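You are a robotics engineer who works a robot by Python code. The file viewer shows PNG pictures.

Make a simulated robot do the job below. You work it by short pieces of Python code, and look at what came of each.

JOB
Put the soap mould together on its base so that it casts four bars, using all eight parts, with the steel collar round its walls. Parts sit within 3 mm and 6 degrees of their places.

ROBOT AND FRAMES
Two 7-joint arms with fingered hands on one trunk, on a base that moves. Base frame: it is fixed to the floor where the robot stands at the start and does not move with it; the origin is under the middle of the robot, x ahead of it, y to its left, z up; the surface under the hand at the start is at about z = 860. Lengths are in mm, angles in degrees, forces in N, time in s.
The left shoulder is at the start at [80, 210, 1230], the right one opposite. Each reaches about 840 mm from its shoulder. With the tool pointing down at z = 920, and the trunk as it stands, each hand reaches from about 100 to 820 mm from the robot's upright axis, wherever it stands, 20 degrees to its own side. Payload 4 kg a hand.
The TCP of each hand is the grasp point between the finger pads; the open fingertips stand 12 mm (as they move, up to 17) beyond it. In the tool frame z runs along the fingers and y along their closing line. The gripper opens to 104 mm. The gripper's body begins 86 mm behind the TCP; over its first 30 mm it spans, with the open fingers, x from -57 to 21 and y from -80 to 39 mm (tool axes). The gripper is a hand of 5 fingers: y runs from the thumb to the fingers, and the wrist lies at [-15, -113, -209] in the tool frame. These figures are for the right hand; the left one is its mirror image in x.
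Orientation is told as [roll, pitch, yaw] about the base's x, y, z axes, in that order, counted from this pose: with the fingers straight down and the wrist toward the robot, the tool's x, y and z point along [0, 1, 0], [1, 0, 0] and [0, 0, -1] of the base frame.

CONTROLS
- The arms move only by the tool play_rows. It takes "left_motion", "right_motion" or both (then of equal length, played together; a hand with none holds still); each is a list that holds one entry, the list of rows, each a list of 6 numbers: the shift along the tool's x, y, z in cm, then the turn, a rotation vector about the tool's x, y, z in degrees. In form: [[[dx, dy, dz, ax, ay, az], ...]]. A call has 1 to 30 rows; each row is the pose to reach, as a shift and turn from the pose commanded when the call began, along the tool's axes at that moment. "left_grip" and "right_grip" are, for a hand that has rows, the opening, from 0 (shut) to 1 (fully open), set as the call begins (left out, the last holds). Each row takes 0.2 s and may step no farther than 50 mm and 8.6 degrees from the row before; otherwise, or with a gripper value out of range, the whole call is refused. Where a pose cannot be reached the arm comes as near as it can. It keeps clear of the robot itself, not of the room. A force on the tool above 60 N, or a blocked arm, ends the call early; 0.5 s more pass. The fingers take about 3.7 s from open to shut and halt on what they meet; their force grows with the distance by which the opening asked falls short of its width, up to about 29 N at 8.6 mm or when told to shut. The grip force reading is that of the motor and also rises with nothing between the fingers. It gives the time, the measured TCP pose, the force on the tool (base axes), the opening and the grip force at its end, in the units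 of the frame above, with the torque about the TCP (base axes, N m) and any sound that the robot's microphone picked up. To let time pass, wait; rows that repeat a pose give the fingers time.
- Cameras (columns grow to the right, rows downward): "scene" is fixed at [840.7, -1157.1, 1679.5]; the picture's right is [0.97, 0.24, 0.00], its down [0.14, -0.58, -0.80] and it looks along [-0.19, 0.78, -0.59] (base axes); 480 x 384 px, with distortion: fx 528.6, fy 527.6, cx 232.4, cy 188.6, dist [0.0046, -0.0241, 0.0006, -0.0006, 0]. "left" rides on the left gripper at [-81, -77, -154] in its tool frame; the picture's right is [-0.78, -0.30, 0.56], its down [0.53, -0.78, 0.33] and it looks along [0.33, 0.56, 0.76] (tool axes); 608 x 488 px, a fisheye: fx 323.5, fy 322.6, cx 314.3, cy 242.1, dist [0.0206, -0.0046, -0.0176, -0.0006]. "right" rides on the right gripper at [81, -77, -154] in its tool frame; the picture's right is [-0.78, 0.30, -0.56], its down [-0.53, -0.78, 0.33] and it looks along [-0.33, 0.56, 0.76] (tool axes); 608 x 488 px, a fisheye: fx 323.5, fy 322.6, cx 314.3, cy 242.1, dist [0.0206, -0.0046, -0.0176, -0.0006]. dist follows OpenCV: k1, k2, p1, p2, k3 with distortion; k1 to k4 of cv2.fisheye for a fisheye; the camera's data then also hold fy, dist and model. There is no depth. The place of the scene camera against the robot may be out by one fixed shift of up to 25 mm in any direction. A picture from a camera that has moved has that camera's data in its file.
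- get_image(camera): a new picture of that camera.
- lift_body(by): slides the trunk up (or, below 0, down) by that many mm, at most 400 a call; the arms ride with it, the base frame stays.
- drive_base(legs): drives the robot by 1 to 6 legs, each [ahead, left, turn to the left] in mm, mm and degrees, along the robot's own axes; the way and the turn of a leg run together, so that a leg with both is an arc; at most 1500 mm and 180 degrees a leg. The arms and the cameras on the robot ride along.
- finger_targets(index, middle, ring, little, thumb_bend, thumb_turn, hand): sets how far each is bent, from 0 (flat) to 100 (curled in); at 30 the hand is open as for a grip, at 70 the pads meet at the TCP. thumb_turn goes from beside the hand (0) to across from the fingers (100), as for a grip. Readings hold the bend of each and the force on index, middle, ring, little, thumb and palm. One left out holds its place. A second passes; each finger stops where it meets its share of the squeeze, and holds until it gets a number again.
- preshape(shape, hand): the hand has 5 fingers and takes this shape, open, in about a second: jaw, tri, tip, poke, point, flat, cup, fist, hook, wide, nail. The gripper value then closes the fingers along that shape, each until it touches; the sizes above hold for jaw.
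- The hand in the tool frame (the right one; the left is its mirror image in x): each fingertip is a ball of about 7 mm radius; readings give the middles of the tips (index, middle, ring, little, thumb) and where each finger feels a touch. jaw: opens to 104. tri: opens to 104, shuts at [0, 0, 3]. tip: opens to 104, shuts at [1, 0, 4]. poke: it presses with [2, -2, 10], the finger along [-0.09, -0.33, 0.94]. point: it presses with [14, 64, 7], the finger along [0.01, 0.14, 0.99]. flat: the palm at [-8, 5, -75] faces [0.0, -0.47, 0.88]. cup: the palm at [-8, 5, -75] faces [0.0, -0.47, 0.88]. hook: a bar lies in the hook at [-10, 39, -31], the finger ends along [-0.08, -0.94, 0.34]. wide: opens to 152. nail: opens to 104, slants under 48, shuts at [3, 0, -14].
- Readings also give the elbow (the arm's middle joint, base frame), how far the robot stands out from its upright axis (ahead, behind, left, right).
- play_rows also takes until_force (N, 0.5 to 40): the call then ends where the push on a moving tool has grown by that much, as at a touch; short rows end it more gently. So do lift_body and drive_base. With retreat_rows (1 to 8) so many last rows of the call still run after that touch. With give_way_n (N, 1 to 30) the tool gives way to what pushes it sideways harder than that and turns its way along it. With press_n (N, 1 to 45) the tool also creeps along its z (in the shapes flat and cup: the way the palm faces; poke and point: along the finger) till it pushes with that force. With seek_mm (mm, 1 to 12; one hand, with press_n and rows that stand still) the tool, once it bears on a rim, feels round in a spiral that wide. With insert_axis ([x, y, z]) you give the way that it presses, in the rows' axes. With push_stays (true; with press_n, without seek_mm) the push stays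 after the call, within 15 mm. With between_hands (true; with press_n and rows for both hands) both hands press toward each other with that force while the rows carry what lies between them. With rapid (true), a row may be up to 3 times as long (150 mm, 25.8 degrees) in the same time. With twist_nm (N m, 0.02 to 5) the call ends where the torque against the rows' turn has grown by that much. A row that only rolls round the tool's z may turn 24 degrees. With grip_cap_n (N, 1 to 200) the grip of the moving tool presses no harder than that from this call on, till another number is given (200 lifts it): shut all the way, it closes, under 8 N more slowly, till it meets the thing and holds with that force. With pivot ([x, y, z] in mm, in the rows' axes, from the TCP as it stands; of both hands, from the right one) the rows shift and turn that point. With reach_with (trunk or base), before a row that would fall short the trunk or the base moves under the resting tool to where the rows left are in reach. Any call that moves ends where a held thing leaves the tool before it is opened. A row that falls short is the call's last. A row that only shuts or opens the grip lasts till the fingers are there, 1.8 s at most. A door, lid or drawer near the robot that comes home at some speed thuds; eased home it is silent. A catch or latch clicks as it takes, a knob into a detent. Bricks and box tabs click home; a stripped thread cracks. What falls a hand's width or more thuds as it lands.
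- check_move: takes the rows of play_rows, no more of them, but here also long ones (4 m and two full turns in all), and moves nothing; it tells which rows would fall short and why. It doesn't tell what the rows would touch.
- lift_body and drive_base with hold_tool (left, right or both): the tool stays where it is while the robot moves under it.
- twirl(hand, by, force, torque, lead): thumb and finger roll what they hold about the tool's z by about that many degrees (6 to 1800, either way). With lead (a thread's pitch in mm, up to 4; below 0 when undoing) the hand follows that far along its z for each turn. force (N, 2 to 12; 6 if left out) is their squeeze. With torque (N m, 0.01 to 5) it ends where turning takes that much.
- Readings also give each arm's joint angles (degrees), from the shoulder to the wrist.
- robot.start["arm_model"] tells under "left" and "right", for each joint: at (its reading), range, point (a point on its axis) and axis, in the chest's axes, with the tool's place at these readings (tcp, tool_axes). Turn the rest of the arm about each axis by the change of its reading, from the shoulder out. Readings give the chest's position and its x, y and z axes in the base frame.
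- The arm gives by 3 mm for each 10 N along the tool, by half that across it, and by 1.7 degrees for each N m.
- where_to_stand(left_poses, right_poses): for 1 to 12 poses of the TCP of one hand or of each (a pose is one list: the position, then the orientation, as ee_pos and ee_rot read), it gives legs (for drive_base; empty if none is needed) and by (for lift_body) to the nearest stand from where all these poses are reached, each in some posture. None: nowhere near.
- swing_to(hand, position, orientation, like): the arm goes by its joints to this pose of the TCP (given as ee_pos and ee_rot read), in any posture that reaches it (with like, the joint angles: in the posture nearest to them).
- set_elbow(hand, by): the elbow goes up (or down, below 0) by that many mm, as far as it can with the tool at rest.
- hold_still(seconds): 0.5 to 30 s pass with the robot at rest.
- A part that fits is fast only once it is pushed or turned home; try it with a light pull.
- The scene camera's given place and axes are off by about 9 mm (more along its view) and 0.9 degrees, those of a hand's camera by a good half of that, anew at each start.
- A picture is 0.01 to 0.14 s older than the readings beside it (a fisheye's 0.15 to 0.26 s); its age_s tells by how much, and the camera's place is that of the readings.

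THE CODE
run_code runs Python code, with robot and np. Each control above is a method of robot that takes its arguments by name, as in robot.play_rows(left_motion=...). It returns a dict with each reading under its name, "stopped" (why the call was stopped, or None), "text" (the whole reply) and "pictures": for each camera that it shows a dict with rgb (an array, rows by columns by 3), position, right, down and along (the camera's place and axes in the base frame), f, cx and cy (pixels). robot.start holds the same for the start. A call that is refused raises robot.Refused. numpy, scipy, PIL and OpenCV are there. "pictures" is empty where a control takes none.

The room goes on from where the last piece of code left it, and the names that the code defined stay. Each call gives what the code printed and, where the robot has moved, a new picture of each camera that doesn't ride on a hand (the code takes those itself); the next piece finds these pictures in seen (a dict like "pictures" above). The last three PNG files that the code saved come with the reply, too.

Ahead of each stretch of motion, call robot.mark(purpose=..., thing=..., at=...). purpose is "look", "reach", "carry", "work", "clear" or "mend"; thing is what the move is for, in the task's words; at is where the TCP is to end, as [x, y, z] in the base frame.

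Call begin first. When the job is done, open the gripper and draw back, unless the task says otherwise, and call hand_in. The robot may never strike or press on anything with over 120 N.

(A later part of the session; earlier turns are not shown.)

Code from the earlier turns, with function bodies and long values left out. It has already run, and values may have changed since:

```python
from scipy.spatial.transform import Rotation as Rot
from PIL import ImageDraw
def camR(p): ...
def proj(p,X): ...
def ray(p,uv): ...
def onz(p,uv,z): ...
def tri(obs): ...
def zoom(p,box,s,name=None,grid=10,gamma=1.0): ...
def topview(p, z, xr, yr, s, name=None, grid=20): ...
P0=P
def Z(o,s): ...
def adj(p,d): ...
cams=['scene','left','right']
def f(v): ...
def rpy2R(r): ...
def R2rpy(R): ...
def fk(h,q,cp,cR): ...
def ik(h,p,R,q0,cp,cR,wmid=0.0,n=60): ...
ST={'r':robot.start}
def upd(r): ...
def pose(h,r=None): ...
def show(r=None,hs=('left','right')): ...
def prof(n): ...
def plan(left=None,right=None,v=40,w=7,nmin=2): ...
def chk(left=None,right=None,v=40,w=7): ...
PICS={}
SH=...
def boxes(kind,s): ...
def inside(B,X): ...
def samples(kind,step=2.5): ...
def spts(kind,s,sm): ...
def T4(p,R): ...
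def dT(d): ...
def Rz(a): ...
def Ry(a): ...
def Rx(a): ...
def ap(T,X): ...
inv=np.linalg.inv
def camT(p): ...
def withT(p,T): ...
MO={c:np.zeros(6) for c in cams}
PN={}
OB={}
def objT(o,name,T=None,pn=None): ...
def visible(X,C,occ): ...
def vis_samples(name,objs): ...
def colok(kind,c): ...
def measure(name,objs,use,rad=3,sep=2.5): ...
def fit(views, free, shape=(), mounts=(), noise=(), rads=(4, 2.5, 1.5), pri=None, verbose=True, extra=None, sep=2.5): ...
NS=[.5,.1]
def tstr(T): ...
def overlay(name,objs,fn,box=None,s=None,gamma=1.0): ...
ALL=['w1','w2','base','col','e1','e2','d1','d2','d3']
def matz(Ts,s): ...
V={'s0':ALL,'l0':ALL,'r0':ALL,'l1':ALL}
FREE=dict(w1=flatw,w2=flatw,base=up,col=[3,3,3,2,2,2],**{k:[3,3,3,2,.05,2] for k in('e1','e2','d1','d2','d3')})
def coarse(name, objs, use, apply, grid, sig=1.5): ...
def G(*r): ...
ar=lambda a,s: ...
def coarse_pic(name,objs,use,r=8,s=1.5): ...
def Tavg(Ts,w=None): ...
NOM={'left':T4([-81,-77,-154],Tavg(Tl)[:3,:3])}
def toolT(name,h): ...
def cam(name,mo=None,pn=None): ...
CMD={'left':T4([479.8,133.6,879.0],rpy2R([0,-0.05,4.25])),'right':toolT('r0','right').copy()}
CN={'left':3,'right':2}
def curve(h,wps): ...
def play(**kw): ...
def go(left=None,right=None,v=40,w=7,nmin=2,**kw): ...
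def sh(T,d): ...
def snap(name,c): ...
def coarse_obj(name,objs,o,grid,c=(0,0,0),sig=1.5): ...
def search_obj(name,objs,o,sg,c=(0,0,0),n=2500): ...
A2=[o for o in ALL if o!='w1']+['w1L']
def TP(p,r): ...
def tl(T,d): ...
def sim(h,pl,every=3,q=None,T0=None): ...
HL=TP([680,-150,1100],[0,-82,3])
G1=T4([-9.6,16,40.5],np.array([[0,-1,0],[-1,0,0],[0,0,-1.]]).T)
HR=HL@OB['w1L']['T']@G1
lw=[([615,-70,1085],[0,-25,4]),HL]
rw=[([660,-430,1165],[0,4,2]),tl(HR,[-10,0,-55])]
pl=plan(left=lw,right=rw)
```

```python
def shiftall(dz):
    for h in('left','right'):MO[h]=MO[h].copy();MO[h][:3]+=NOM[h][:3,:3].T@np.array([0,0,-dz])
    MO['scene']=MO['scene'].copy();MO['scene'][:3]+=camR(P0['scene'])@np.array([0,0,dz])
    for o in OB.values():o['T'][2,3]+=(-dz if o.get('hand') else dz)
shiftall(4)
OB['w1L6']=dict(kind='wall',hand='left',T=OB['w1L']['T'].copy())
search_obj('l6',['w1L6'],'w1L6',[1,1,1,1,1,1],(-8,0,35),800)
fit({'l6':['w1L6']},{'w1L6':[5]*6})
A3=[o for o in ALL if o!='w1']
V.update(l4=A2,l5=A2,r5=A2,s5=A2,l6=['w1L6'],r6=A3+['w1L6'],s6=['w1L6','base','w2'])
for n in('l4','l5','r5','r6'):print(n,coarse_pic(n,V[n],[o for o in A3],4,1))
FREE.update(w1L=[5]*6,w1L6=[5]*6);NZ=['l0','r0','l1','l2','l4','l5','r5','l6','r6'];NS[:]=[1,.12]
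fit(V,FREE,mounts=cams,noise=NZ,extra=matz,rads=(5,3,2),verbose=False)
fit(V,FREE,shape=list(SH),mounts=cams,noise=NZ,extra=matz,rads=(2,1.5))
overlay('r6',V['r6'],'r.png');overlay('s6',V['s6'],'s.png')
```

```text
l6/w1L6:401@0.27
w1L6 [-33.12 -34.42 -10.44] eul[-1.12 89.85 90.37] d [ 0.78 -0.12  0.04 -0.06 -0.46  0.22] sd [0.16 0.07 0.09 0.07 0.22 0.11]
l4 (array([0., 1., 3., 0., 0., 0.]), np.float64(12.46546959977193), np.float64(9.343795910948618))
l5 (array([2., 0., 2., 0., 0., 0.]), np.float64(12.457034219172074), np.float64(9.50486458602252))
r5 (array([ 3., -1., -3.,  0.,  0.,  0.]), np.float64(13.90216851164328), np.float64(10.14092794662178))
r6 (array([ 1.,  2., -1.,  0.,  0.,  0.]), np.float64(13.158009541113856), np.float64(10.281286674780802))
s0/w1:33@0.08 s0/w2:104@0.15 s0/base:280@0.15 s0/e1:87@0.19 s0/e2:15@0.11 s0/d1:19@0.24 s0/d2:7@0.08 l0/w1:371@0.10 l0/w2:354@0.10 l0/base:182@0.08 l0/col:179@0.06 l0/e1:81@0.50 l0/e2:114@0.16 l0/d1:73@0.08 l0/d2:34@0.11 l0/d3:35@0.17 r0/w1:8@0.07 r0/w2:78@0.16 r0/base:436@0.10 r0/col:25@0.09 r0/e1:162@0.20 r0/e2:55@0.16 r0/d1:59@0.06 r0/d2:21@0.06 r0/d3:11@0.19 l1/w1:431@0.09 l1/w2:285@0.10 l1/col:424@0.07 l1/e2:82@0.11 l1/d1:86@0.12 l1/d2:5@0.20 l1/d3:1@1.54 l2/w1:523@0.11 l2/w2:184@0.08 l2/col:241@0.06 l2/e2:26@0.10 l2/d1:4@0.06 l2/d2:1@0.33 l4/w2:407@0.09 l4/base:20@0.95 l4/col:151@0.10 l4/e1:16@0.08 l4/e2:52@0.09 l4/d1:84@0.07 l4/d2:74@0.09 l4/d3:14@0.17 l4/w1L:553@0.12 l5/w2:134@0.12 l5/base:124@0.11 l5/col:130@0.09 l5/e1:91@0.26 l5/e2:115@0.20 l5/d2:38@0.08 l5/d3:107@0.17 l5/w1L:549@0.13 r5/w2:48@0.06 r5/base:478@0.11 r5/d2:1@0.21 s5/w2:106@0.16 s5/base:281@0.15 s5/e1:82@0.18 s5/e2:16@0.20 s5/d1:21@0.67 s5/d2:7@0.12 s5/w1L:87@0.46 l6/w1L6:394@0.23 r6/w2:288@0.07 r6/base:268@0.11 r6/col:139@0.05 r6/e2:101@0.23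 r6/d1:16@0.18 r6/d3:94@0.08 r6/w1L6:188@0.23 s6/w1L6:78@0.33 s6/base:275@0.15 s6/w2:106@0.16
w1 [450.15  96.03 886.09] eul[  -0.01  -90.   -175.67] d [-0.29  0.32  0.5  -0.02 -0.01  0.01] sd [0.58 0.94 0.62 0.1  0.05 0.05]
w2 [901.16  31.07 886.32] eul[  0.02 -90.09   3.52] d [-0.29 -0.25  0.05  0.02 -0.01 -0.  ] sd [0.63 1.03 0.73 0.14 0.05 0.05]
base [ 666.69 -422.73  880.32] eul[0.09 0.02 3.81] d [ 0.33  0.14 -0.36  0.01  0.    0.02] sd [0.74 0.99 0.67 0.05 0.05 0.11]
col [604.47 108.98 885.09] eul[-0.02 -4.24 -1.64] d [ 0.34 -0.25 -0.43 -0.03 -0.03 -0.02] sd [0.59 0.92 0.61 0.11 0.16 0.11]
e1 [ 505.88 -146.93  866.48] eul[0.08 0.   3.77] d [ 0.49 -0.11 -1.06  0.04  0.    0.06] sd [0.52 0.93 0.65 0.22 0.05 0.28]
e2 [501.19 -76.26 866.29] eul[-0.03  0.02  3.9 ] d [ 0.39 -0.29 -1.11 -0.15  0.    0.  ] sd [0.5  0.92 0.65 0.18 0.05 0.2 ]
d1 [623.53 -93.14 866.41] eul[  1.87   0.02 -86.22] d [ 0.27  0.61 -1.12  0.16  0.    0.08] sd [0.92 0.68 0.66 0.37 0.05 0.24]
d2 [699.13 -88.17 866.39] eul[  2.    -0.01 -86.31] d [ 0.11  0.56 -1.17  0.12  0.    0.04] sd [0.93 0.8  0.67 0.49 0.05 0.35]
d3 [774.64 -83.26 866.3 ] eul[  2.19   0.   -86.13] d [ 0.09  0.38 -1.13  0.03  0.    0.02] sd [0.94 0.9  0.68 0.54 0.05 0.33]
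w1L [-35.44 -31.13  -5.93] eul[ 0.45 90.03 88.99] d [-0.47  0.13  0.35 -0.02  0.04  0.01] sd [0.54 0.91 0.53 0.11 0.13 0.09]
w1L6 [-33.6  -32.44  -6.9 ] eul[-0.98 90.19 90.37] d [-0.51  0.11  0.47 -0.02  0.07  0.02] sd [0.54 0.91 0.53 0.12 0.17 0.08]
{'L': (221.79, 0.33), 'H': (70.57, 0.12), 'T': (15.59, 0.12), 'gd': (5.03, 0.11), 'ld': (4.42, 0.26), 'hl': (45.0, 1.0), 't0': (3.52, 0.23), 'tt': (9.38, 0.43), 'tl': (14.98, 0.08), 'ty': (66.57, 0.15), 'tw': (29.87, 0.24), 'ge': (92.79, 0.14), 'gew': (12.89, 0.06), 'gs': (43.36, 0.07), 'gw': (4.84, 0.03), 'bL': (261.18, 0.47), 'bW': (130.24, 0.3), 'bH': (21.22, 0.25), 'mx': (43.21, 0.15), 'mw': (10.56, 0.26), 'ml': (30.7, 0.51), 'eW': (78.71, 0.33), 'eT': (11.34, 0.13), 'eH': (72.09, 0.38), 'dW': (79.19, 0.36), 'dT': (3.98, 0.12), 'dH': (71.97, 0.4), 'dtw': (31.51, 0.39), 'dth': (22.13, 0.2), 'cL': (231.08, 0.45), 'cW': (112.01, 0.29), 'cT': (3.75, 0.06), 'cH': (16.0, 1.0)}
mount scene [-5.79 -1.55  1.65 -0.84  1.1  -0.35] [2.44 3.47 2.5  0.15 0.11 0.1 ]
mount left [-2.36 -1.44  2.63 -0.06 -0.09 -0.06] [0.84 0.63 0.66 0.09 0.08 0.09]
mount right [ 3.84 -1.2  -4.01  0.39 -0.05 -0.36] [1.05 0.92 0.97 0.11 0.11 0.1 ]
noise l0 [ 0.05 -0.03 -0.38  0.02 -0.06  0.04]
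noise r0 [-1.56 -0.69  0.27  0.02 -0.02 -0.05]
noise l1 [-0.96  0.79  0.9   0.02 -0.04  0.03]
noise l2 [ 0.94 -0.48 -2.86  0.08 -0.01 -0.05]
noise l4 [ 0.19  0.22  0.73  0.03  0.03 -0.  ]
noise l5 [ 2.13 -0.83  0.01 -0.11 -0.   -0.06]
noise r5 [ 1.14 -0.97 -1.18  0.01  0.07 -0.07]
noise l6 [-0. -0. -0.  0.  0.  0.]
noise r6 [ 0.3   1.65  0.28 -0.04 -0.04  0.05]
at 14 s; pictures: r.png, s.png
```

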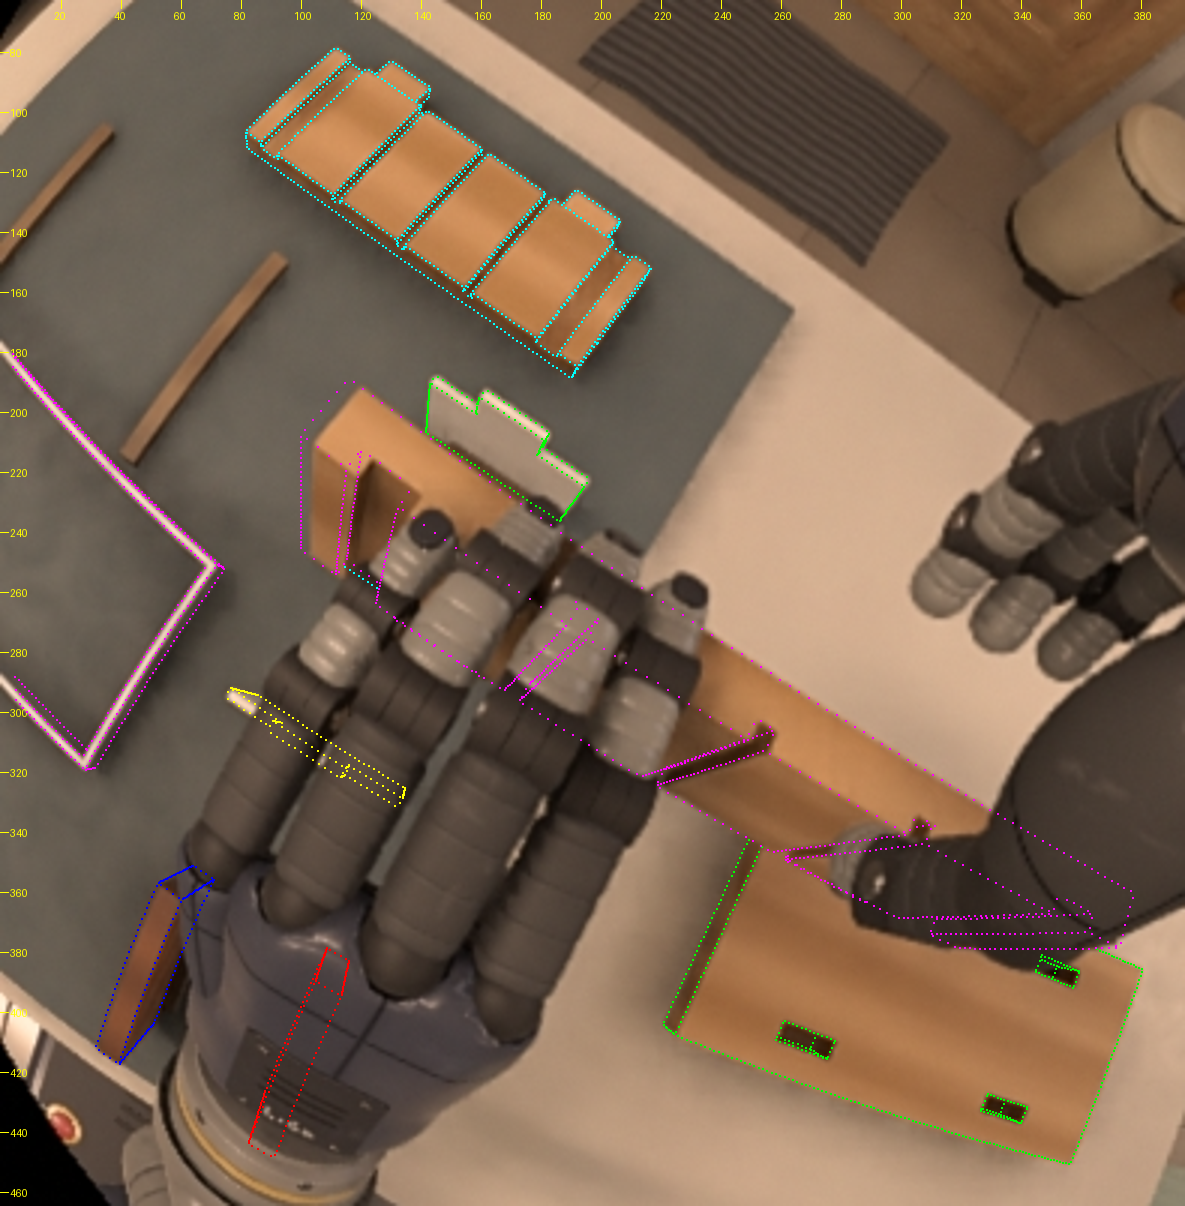

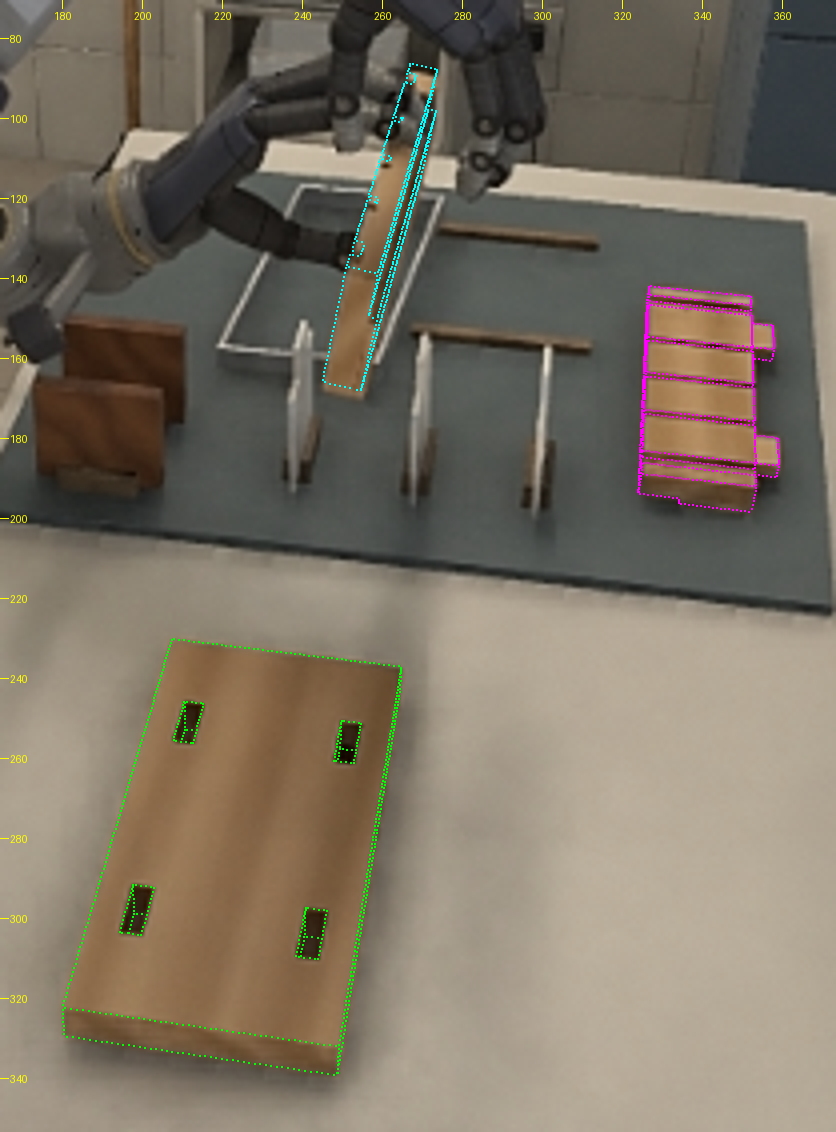

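```python
OB['h1']=dict(kind='wall',T=objT('w1L6','l6'))
print(search_obj('r6',['h1'],'h1',[2,2,3,.7,.7,.7],(-8,0,35),1500))
fit({'r6':['h1'],'s6':['h1']},{'h1':[5,5,5,1,1,1]},rads=(3,2,1.5))
D=inv(toolT('l6','left'))@OB['h1']['T']@inv(OB['w1L6']['T']);PN['l6']=np.r_[D[:3,3],np.degrees(Rot.from_matrix(D[:3,:3]).as_rotvec())];print(PN['l6'])
OB['h0']=dict(kind='wall',T=objT('w1L','l5'))
V.update(l6=['h1'],r6=A3+['h1'],s6=['h1','base','w2'],l5=A3+['h0'],s5=A3+['h0'],r5=A3)
FREE.pop('w1L6');FREE.update(h0=[5]*6,h1=[5]*6)
fit(V,FREE,shape=list(SH),mounts=cams,noise=NZ,extra=matz,rads=(2.5,2,1.5))
overlay('r6',['h1'],'r.png');overlay('l6',['h1'],'l.png')
```

```text
(array([-0.38,  0.39, -0.6 ,  0.09, -0.1 ,  0.03]), np.float64(8.26676430086086), np.float64(8.048799734767412))
r6/h1:203@0.24 s6/h1:69@0.90
h1 [ 664.91 -188.21 1075.97] eul[   0.86  -10.84 -178.43] d [ 0.18  1.5   1.08  0.44 -0.1   0.3 ] sd [0.33 0.17 0.43 0.27 0.31 0.13]
[-4.09  4.58 -3.7   2.92 -0.52 -1.01]
s0/w1:33@0.07 s0/w2:103@0.15 s0/base:280@0.15 s0/e1:90@0.18 s0/e2:13@0.06 s0/d1:19@0.23 s0/d2:8@0.09 l0/w1:370@0.11 l0/w2:354@0.11 l0/base:182@0.08 l0/col:179@0.07 l0/e1:83@0.58 l0/e2:114@0.15 l0/d1:74@0.09 l0/d2:34@0.12 l0/d3:35@0.17 r0/w1:8@0.04 r0/w2:72@0.16 r0/base:436@0.10 r0/col:25@0.07 r0/e1:162@0.18 r0/e2:55@0.15 r0/d1:54@0.06 r0/d2:21@0.06 r0/d3:11@0.18 l1/w1:431@0.10 l1/w2:284@0.10 l1/col:424@0.07 l1/e2:82@0.11 l1/d1:86@0.13 l1/d2:5@0.20 l1/d3:1@1.58 l2/w1:524@0.10 l2/w2:183@0.10 l2/col:241@0.05 l2/e2:25@0.09 l2/d1:4@0.19 l4/w2:407@0.11 l4/base:21@0.88 l4/col:151@0.11 l4/e1:16@0.09 l4/e2:52@0.09 l4/d1:83@0.09 l4/d2:74@0.09 l4/d3:13@0.16 l4/w1L:555@0.11 l5/w2:135@0.13 l5/base:124@0.11 l5/col:130@0.09 l5/e1:91@0.23 l5/e2:114@0.16 l5/d2:39@0.07 l5/d3:105@0.16 l5/h0:550@0.12 r5/w2:49@0.07 r5/base:478@0.11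 r5/d2:1@0.16 s5/w2:104@0.15 s5/base:280@0.14 s5/e1:84@0.19 s5/e2:13@0.18 s5/d1:21@0.72 s5/d2:8@0.11 s5/h0:87@0.66 l6/h1:392@0.23 r6/w2:289@0.06 r6/base:266@0.12 r6/col:139@0.05 r6/e2:102@0.22 r6/d1:16@0.19 r6/d3:93@0.09 r6/h1:231@0.20 s6/h1:89@0.13 s6/base:275@0.14 s6/w2:104@0.16
w1 [448.95  95.61 886.44] eul[  -0.01  -90.   -175.61] d [ 0.35  0.33 -1.23  0.06 -0.    0.  ] sd [0.7  0.95 0.76 0.11 0.05 0.05]
w2 [900.26  31.16 886.6 ] eul[  0.02 -90.1    3.58] d [ 0.28  0.14  0.89  0.06 -0.01 -0.  ] sd [0.73 1.04 0.87 0.15 0.05 0.05]
base [ 666.04 -423.01  880.68] eul[0.1  0.02 3.87] d [-0.67 -0.24  0.35  0.01  0.    0.06] sd [0.89 1.   0.77 0.05 0.05 0.12]
col [603.27 108.72 885.4 ] eul[-0.02 -4.26 -1.57] d [-1.17 -0.29  0.39  0.01 -0.01  0.06] sd [0.74 0.92 0.72 0.11 0.16 0.12]
e1 [ 504.94 -147.32  866.63] eul[0.11 0.   3.82] d [-0.96 -0.33  0.15  0.02  0.    0.05] sd [0.69 0.92 0.75 0.22 0.05 0.29]
e2 [500.2  -76.72 866.34] eul[-0.08  0.02  3.99] d [-1.02 -0.38  0.05 -0.05 -0.    0.09] sd [0.67 0.91 0.75 0.19 0.05 0.21]
d1 [622.71 -93.4  866.5 ] eul[  2.     0.02 -86.13] d [ 0.21 -0.84  0.11  0.13  0.    0.08] sd [0.91 0.81 0.76 0.38 0.05 0.24]
d2 [698.38 -88.37 866.47] eul[  2.14  -0.01 -86.23] d [ 0.15 -0.76  0.11  0.15  0.    0.08] sd [0.92 0.9  0.76 0.49 0.05 0.35]
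d3 [773.91 -83.36 866.4 ] eul[  2.36   0.   -86.08] d [ 0.04 -0.73  0.13  0.17  0.    0.05] sd [0.93 0.99 0.76 0.54 0.05 0.33]
w1L [-35.65 -32.58  -6.57] eul[ 0.39 90.06 88.96] d [ 0.65  0.18 -1.45  0.04  0.02 -0.06] sd [0.72 0.96 0.74 0.12 0.16 0.11]
h0 [ 573.37  -83.67 1004.32] eul[  -0.71  -89.91 -174.28] d [ 0.33  0.28 -1.05  0.09  0.01  0.07] sd [0.7  0.88 0.66 0.12 0.17 0.11]
h1 [ 669.02 -185.4  1067.5 ] eul[  -0.22   -7.93 -178.06] d [-5.69 -2.82 -7.48 -1.    2.91  0.54] sd [0.72 0.93 0.75 0.16 0.17 0.1 ]
{'L': (221.74, 0.36), 'H': (70.54, 0.13), 'T': (15.72, 0.12), 'gd': (5.07, 0.11), 'ld': (4.46, 0.26), 'hl': (45.0, 1.0), 't0': (3.55, 0.23), 'tt': (9.41, 0.44), 'tl': (14.98, 0.08), 'ty': (66.58, 0.16), 'tw': (29.85, 0.24), 'ge': (92.77, 0.15), 'gew': (12.89, 0.06), 'gs': (43.35, 0.08), 'gw': (4.84, 0.04), 'bL': (261.24, 0.48), 'bW': (130.31, 0.3), 'bH': (21.22, 0.25), 'mx': (43.25, 0.15), 'mw': (10.62, 0.26), 'ml': (30.71, 0.51), 'eW': (78.74, 0.34), 'eT': (11.33, 0.13), 'eH': (72.35, 0.39), 'dW': (79.28, 0.37), 'dT': (3.97, 0.12), 'dH': (72.21, 0.4), 'dtw': (31.64, 0.4), 'dth': (22.18, 0.2), 'cL': (231.08, 0.47), 'cW': (112.0, 0.29), 'cT': (3.74, 0.06), 'cH': (16.01, 1.0)}
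mount scene [-4.62 -2.03  0.49 -0.84  1.01 -0.33] [2.65 3.1  2.54 0.14 0.12 0.1 ]
mount left [-2.08 -0.66  1.31 -0.09 -0.1  -0.12] [0.95 0.8  0.78 0.09 0.08 0.09]
mount right [ 3.79 -0.29 -4.78  0.45 -0.02 -0.39] [1.13 1.03 1.03 0.11 0.11 0.11]
noise l0 [-0.1   0.15 -0.17  0.01 -0.05  0.04]
noise r0 [-1.67 -0.61  0.31  0.03 -0.02 -0.05]
noise l1 [-1.05  1.01  1.18  0.02 -0.03  0.03]
noise l2 [ 0.85 -0.25 -2.61  0.09  0.   -0.05]
noise l4 [ 0.13  0.4   0.93  0.03  0.04 -0.  ]
noise l5 [ 2.1  -0.42  0.25 -0.12  0.02 -0.06]
noise r5 [ 1.11 -0.8  -1.22  0.01  0.06 -0.07]
noise l6 [-1.75 -0.75  0.36 -0.03  0.02  0.02]
noise r6 [ 0.42  1.26  0.25 -0.06 -0.04  0.05]
at 14 s; pictures: r.png, l.png
```

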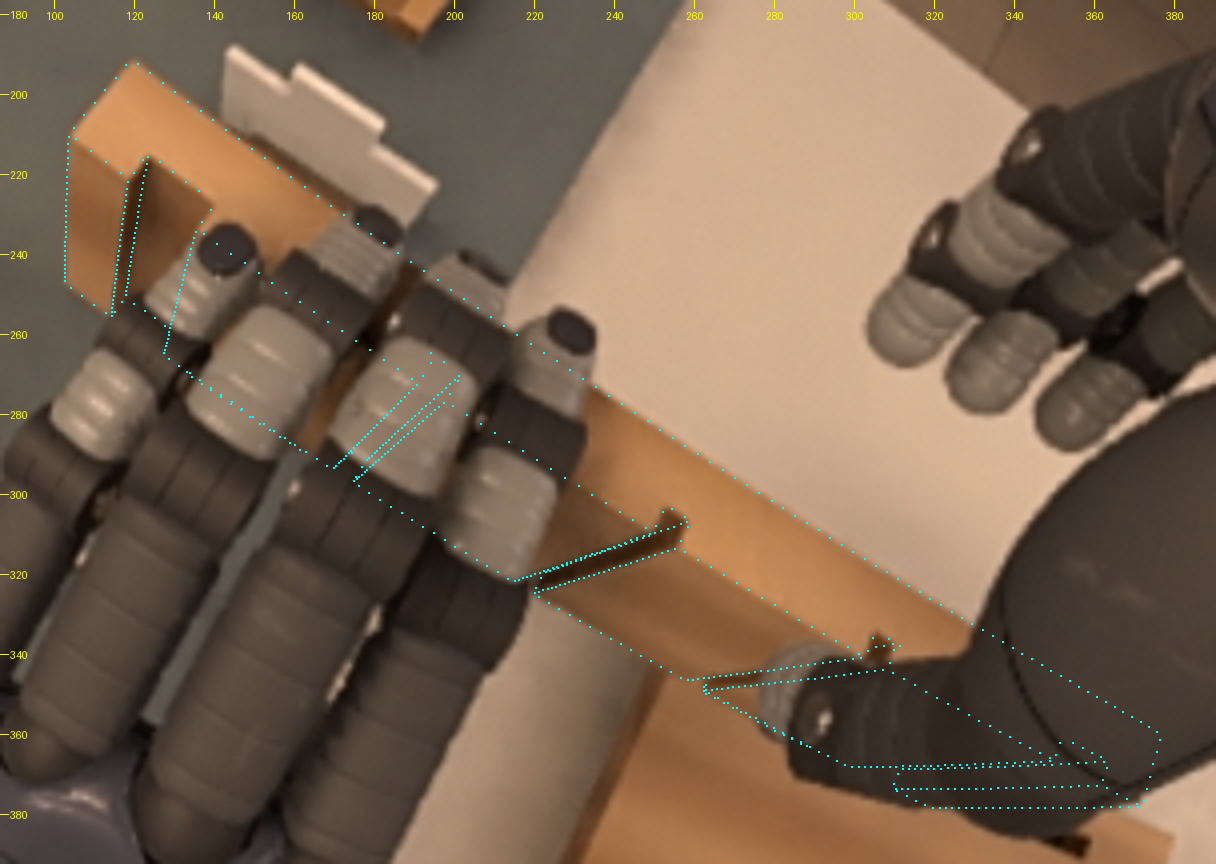

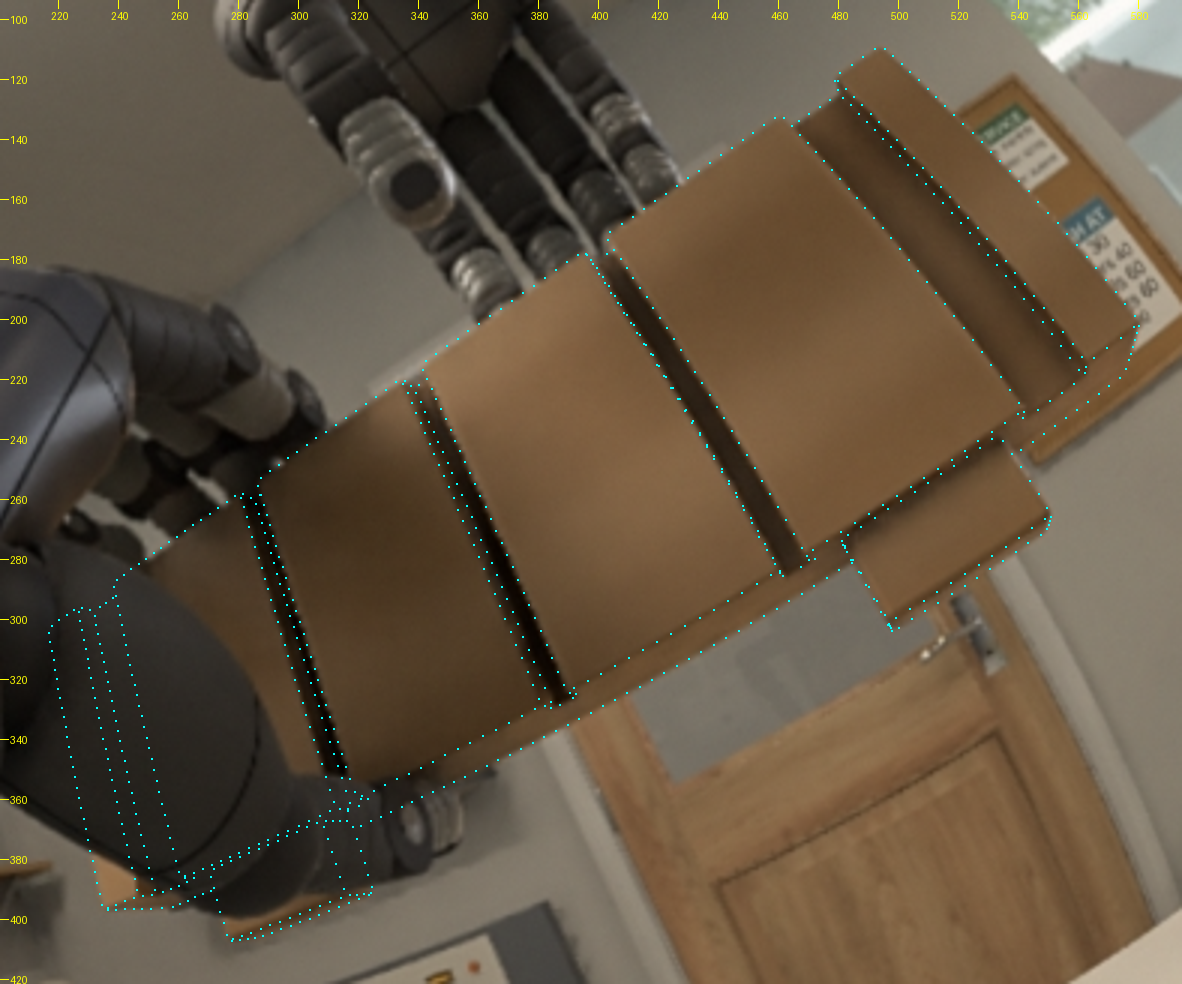

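```python
def trueT(name): return toolT(name,PICS[name]['cam'])@dT(PN.get(name,np.zeros(6)))
def tipover(name,fn,box,s,other=None):
    p=cam(name);im=zoom(p,box,s,None,20,.7);d=ImageDraw.Draw(im)
    for n in [name]+([other] if other else []):
        h=PICS[n]['cam']
        for t in PICS[n]['r'][h+'_fingertips']:
            X=ap(trueT(n),t);u=proj(p,X);rr=7.5*323/np.linalg.norm(X-p['position'])*s;a,b=(u-box[:2]+.5)*s
            d.ellipse([a-rr,b-rr,a+rr,b+rr],outline='lime')
    im.save(fn)
tipover('r6','r.png',(100,200,400,400),4,'l6');tipover('l6','l.png',(200,100,460,400),4,'r6')
G1=T4([-10,16,40],np.array([[0,-1,0],[-1,0,0],[0,0,-1.]]).T)
def tocmd(name,T):
    h=PICS[name]['cam'];return CMD[h]@inv(trueT(name))@T
HR=tocmd('r6',OB['h1']['T']@G1);print(HR[:3,3],R2rpy(HR[:3,:3]),tstr(inv(CMD['right'])@HR))
```

```text
[ 684.31 -203.48 1105.22] [0.21 8.07 2.13] [ 4.96 -2.89 58.03] eul[0.1  1.22 1.12]
at 14 s; pictures: r.png, l.png
```

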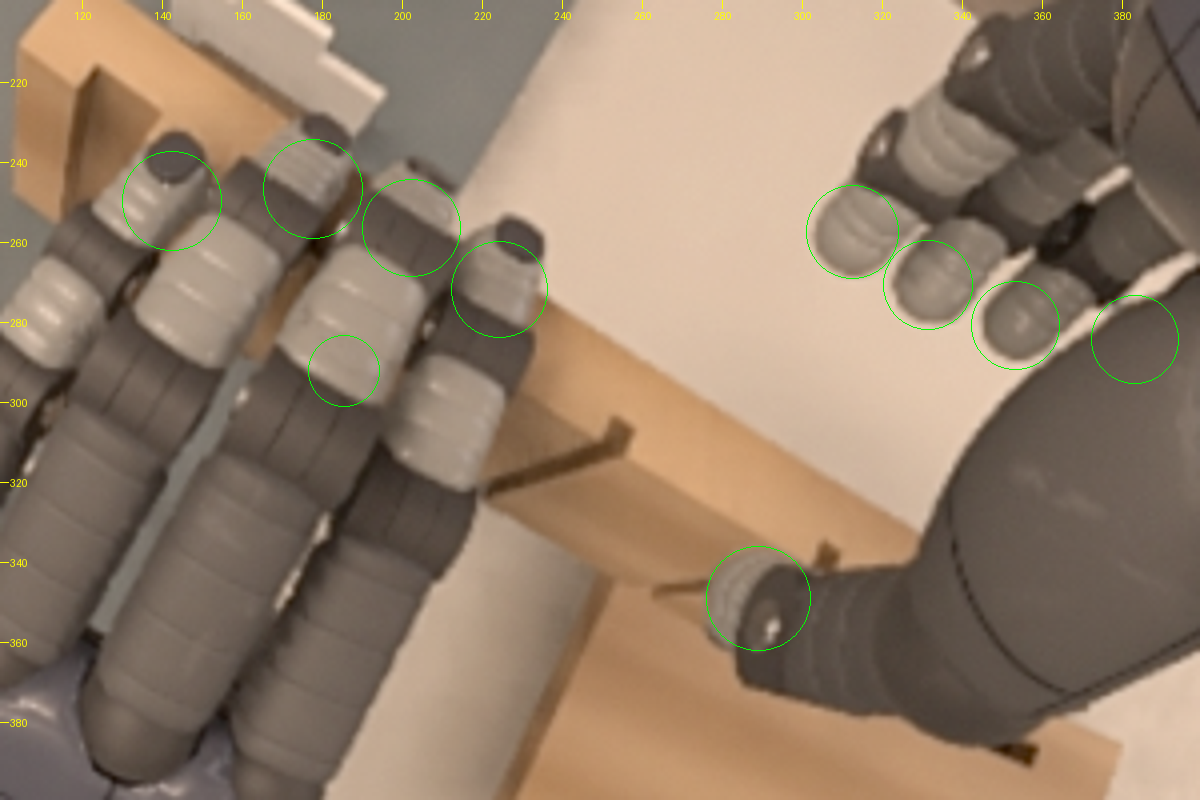

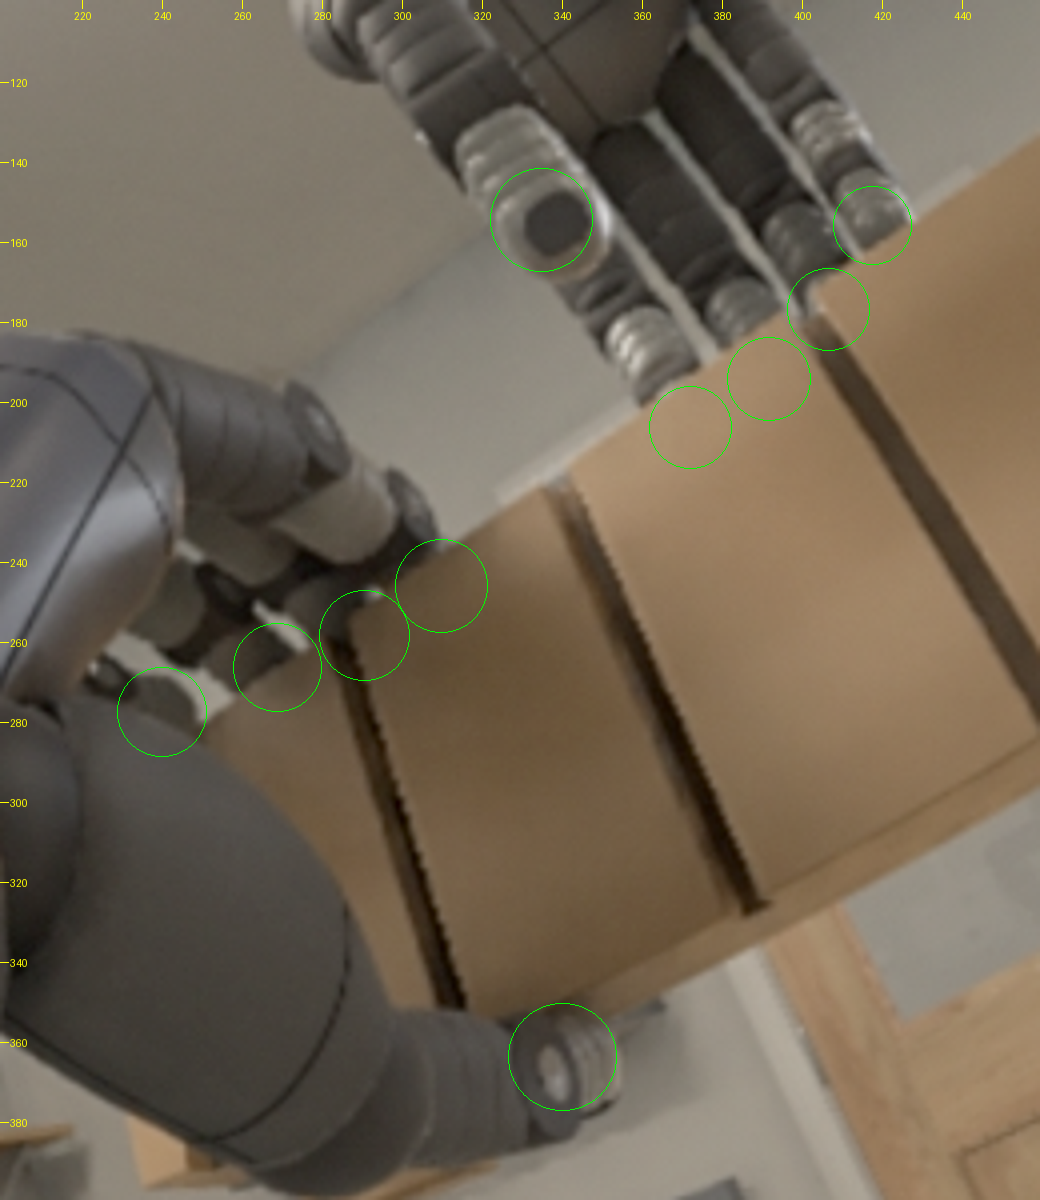

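```python
HR=tl(HR,[0,-.5,0])
robot.mark(purpose='reach',thing='first side wall, held by the left hand',at=HR[:3,3].round().tolist())
go(right=[tl(HR,[0,0,-30]),HR],v=22,right_grip=40/104);show(hs=['right'])
def grip(h,g,n=1,**kw): return play(**{h+'_motion':[[[0]*6]*n],h+'_grip':g},**kw)
if not ST['r']['stopped'] and max(ST['r']['right_finger forces'])<1:
    grip('right',0);show()
snap('l7','left');snap('r7','right')
overlay('r7',['h1'],'r.png');overlay('l7',['h1'],'l.png')
```

```text
right off plan by [-0.72  1.09 -0.49]
t 15.1 stopped None chest [106.4, -158.4, 1230.2] base [100.0, -159.8, -0.1]
right pos [683.1, -202.4, 1104.8] rot [0.0, 8.1, 2.4] F [-0.3, -0.4, 0.5] T [-0.04, 0.04, 0.01] w 39.5 gf 0.1
   ff [0.0, 0.0, 0.0, 0.1, 0.0, 0.0] tips [[6.5, 26.7, 4.8], [-10.7, 26.5, 2.7], [-26.8, 28.3, -0.1], [-42.6, 30.1, -12.3], [0.2, -27.5, 2.7]] q [12.5, 82.3, -57.5, 75.6, 49.0, -100.0, 46.1] elb [470.2, -446.1, 1179.9]
  + left_touch [[-6.3, 35.6, 3.8], [11.5, 35.2, 3.9], [26.9, 35.8, 0.0], [43.2, 36.0, -7.9], [0.1, -33.8, 3.4]]
  + right joints allow a turn about the tool's z of [80.0, -110.0]
right off plan by [-0.94  1.72  0.83]
t 17.0 stopped None chest [106.3, -158.3, 1230.2] base [100.0, -159.8, -0.1]
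left pos [677.7, -147.3, 1100.0] rot [0.7, -81.6, 2.1] F [1.0, 0.8, -2.9] T [0.12, 0.02, -0.1] w 56.6 gf 29.3
   ff [14.3, 7.5, 3.6, 1.1, 28.7, 0.0] tips [[-5.6, 39.5, 4.0], [11.2, 40.0, 4.5], [27.0, 39.6, 0.3], [42.4, 37.4, -11.9], [-0.9, -38.7, 3.0]] q [-69.5, 15.7, 40.9, 90.5, -135.8, -32.4, 114.5] elb [194.9, -15.2, 941.2]
right pos [682.7, -201.5, 1106.0] rot [-0.1, 8.1, 2.6] F [-1.8, 0.0, 1.5] T [0.01, -0.02, 0.14] w 11.9 gf 29.0
   ff [14.3, 7.8, 2.8, 1.9, 27.9, 0.0] tips [[4.7, 12.5, 4.1], [-10.6, 13.3, 4.4], [-27.2, 13.3, 0.1], [-43.0, 8.9, -11.6], [-0.3, -17.6, 2.9]] q [12.5, 82.4, -57.4, 75.6, 49.1, -100.0, 45.9] elb [466.5, -447.5, 1177.2]
  + left_mean force [0.06, -0.1, -2.39]
  + left_touch [[-5.9, 36.2, 4.7], [10.8, 36.0, 4.0], [27.2, 35.6, 0.5], [41.5, 34.7, -6.8], [-1.3, -33.9, 3.0]]
  + right_mean force [-0.15, -0.18, 0.1]
  + right_touch [[4.6, 8.9, 4.1], [-10.2, 8.2, 4.1], [-27.4, 7.9, 0.5], [-43.1, 7.5, -8.3], [0.0, -11.4, 2.4]]
  + right joints allow a turn about the tool's z of [80.0, -110.0]
at 17 s; pictures: scene, r.png, l.png
```

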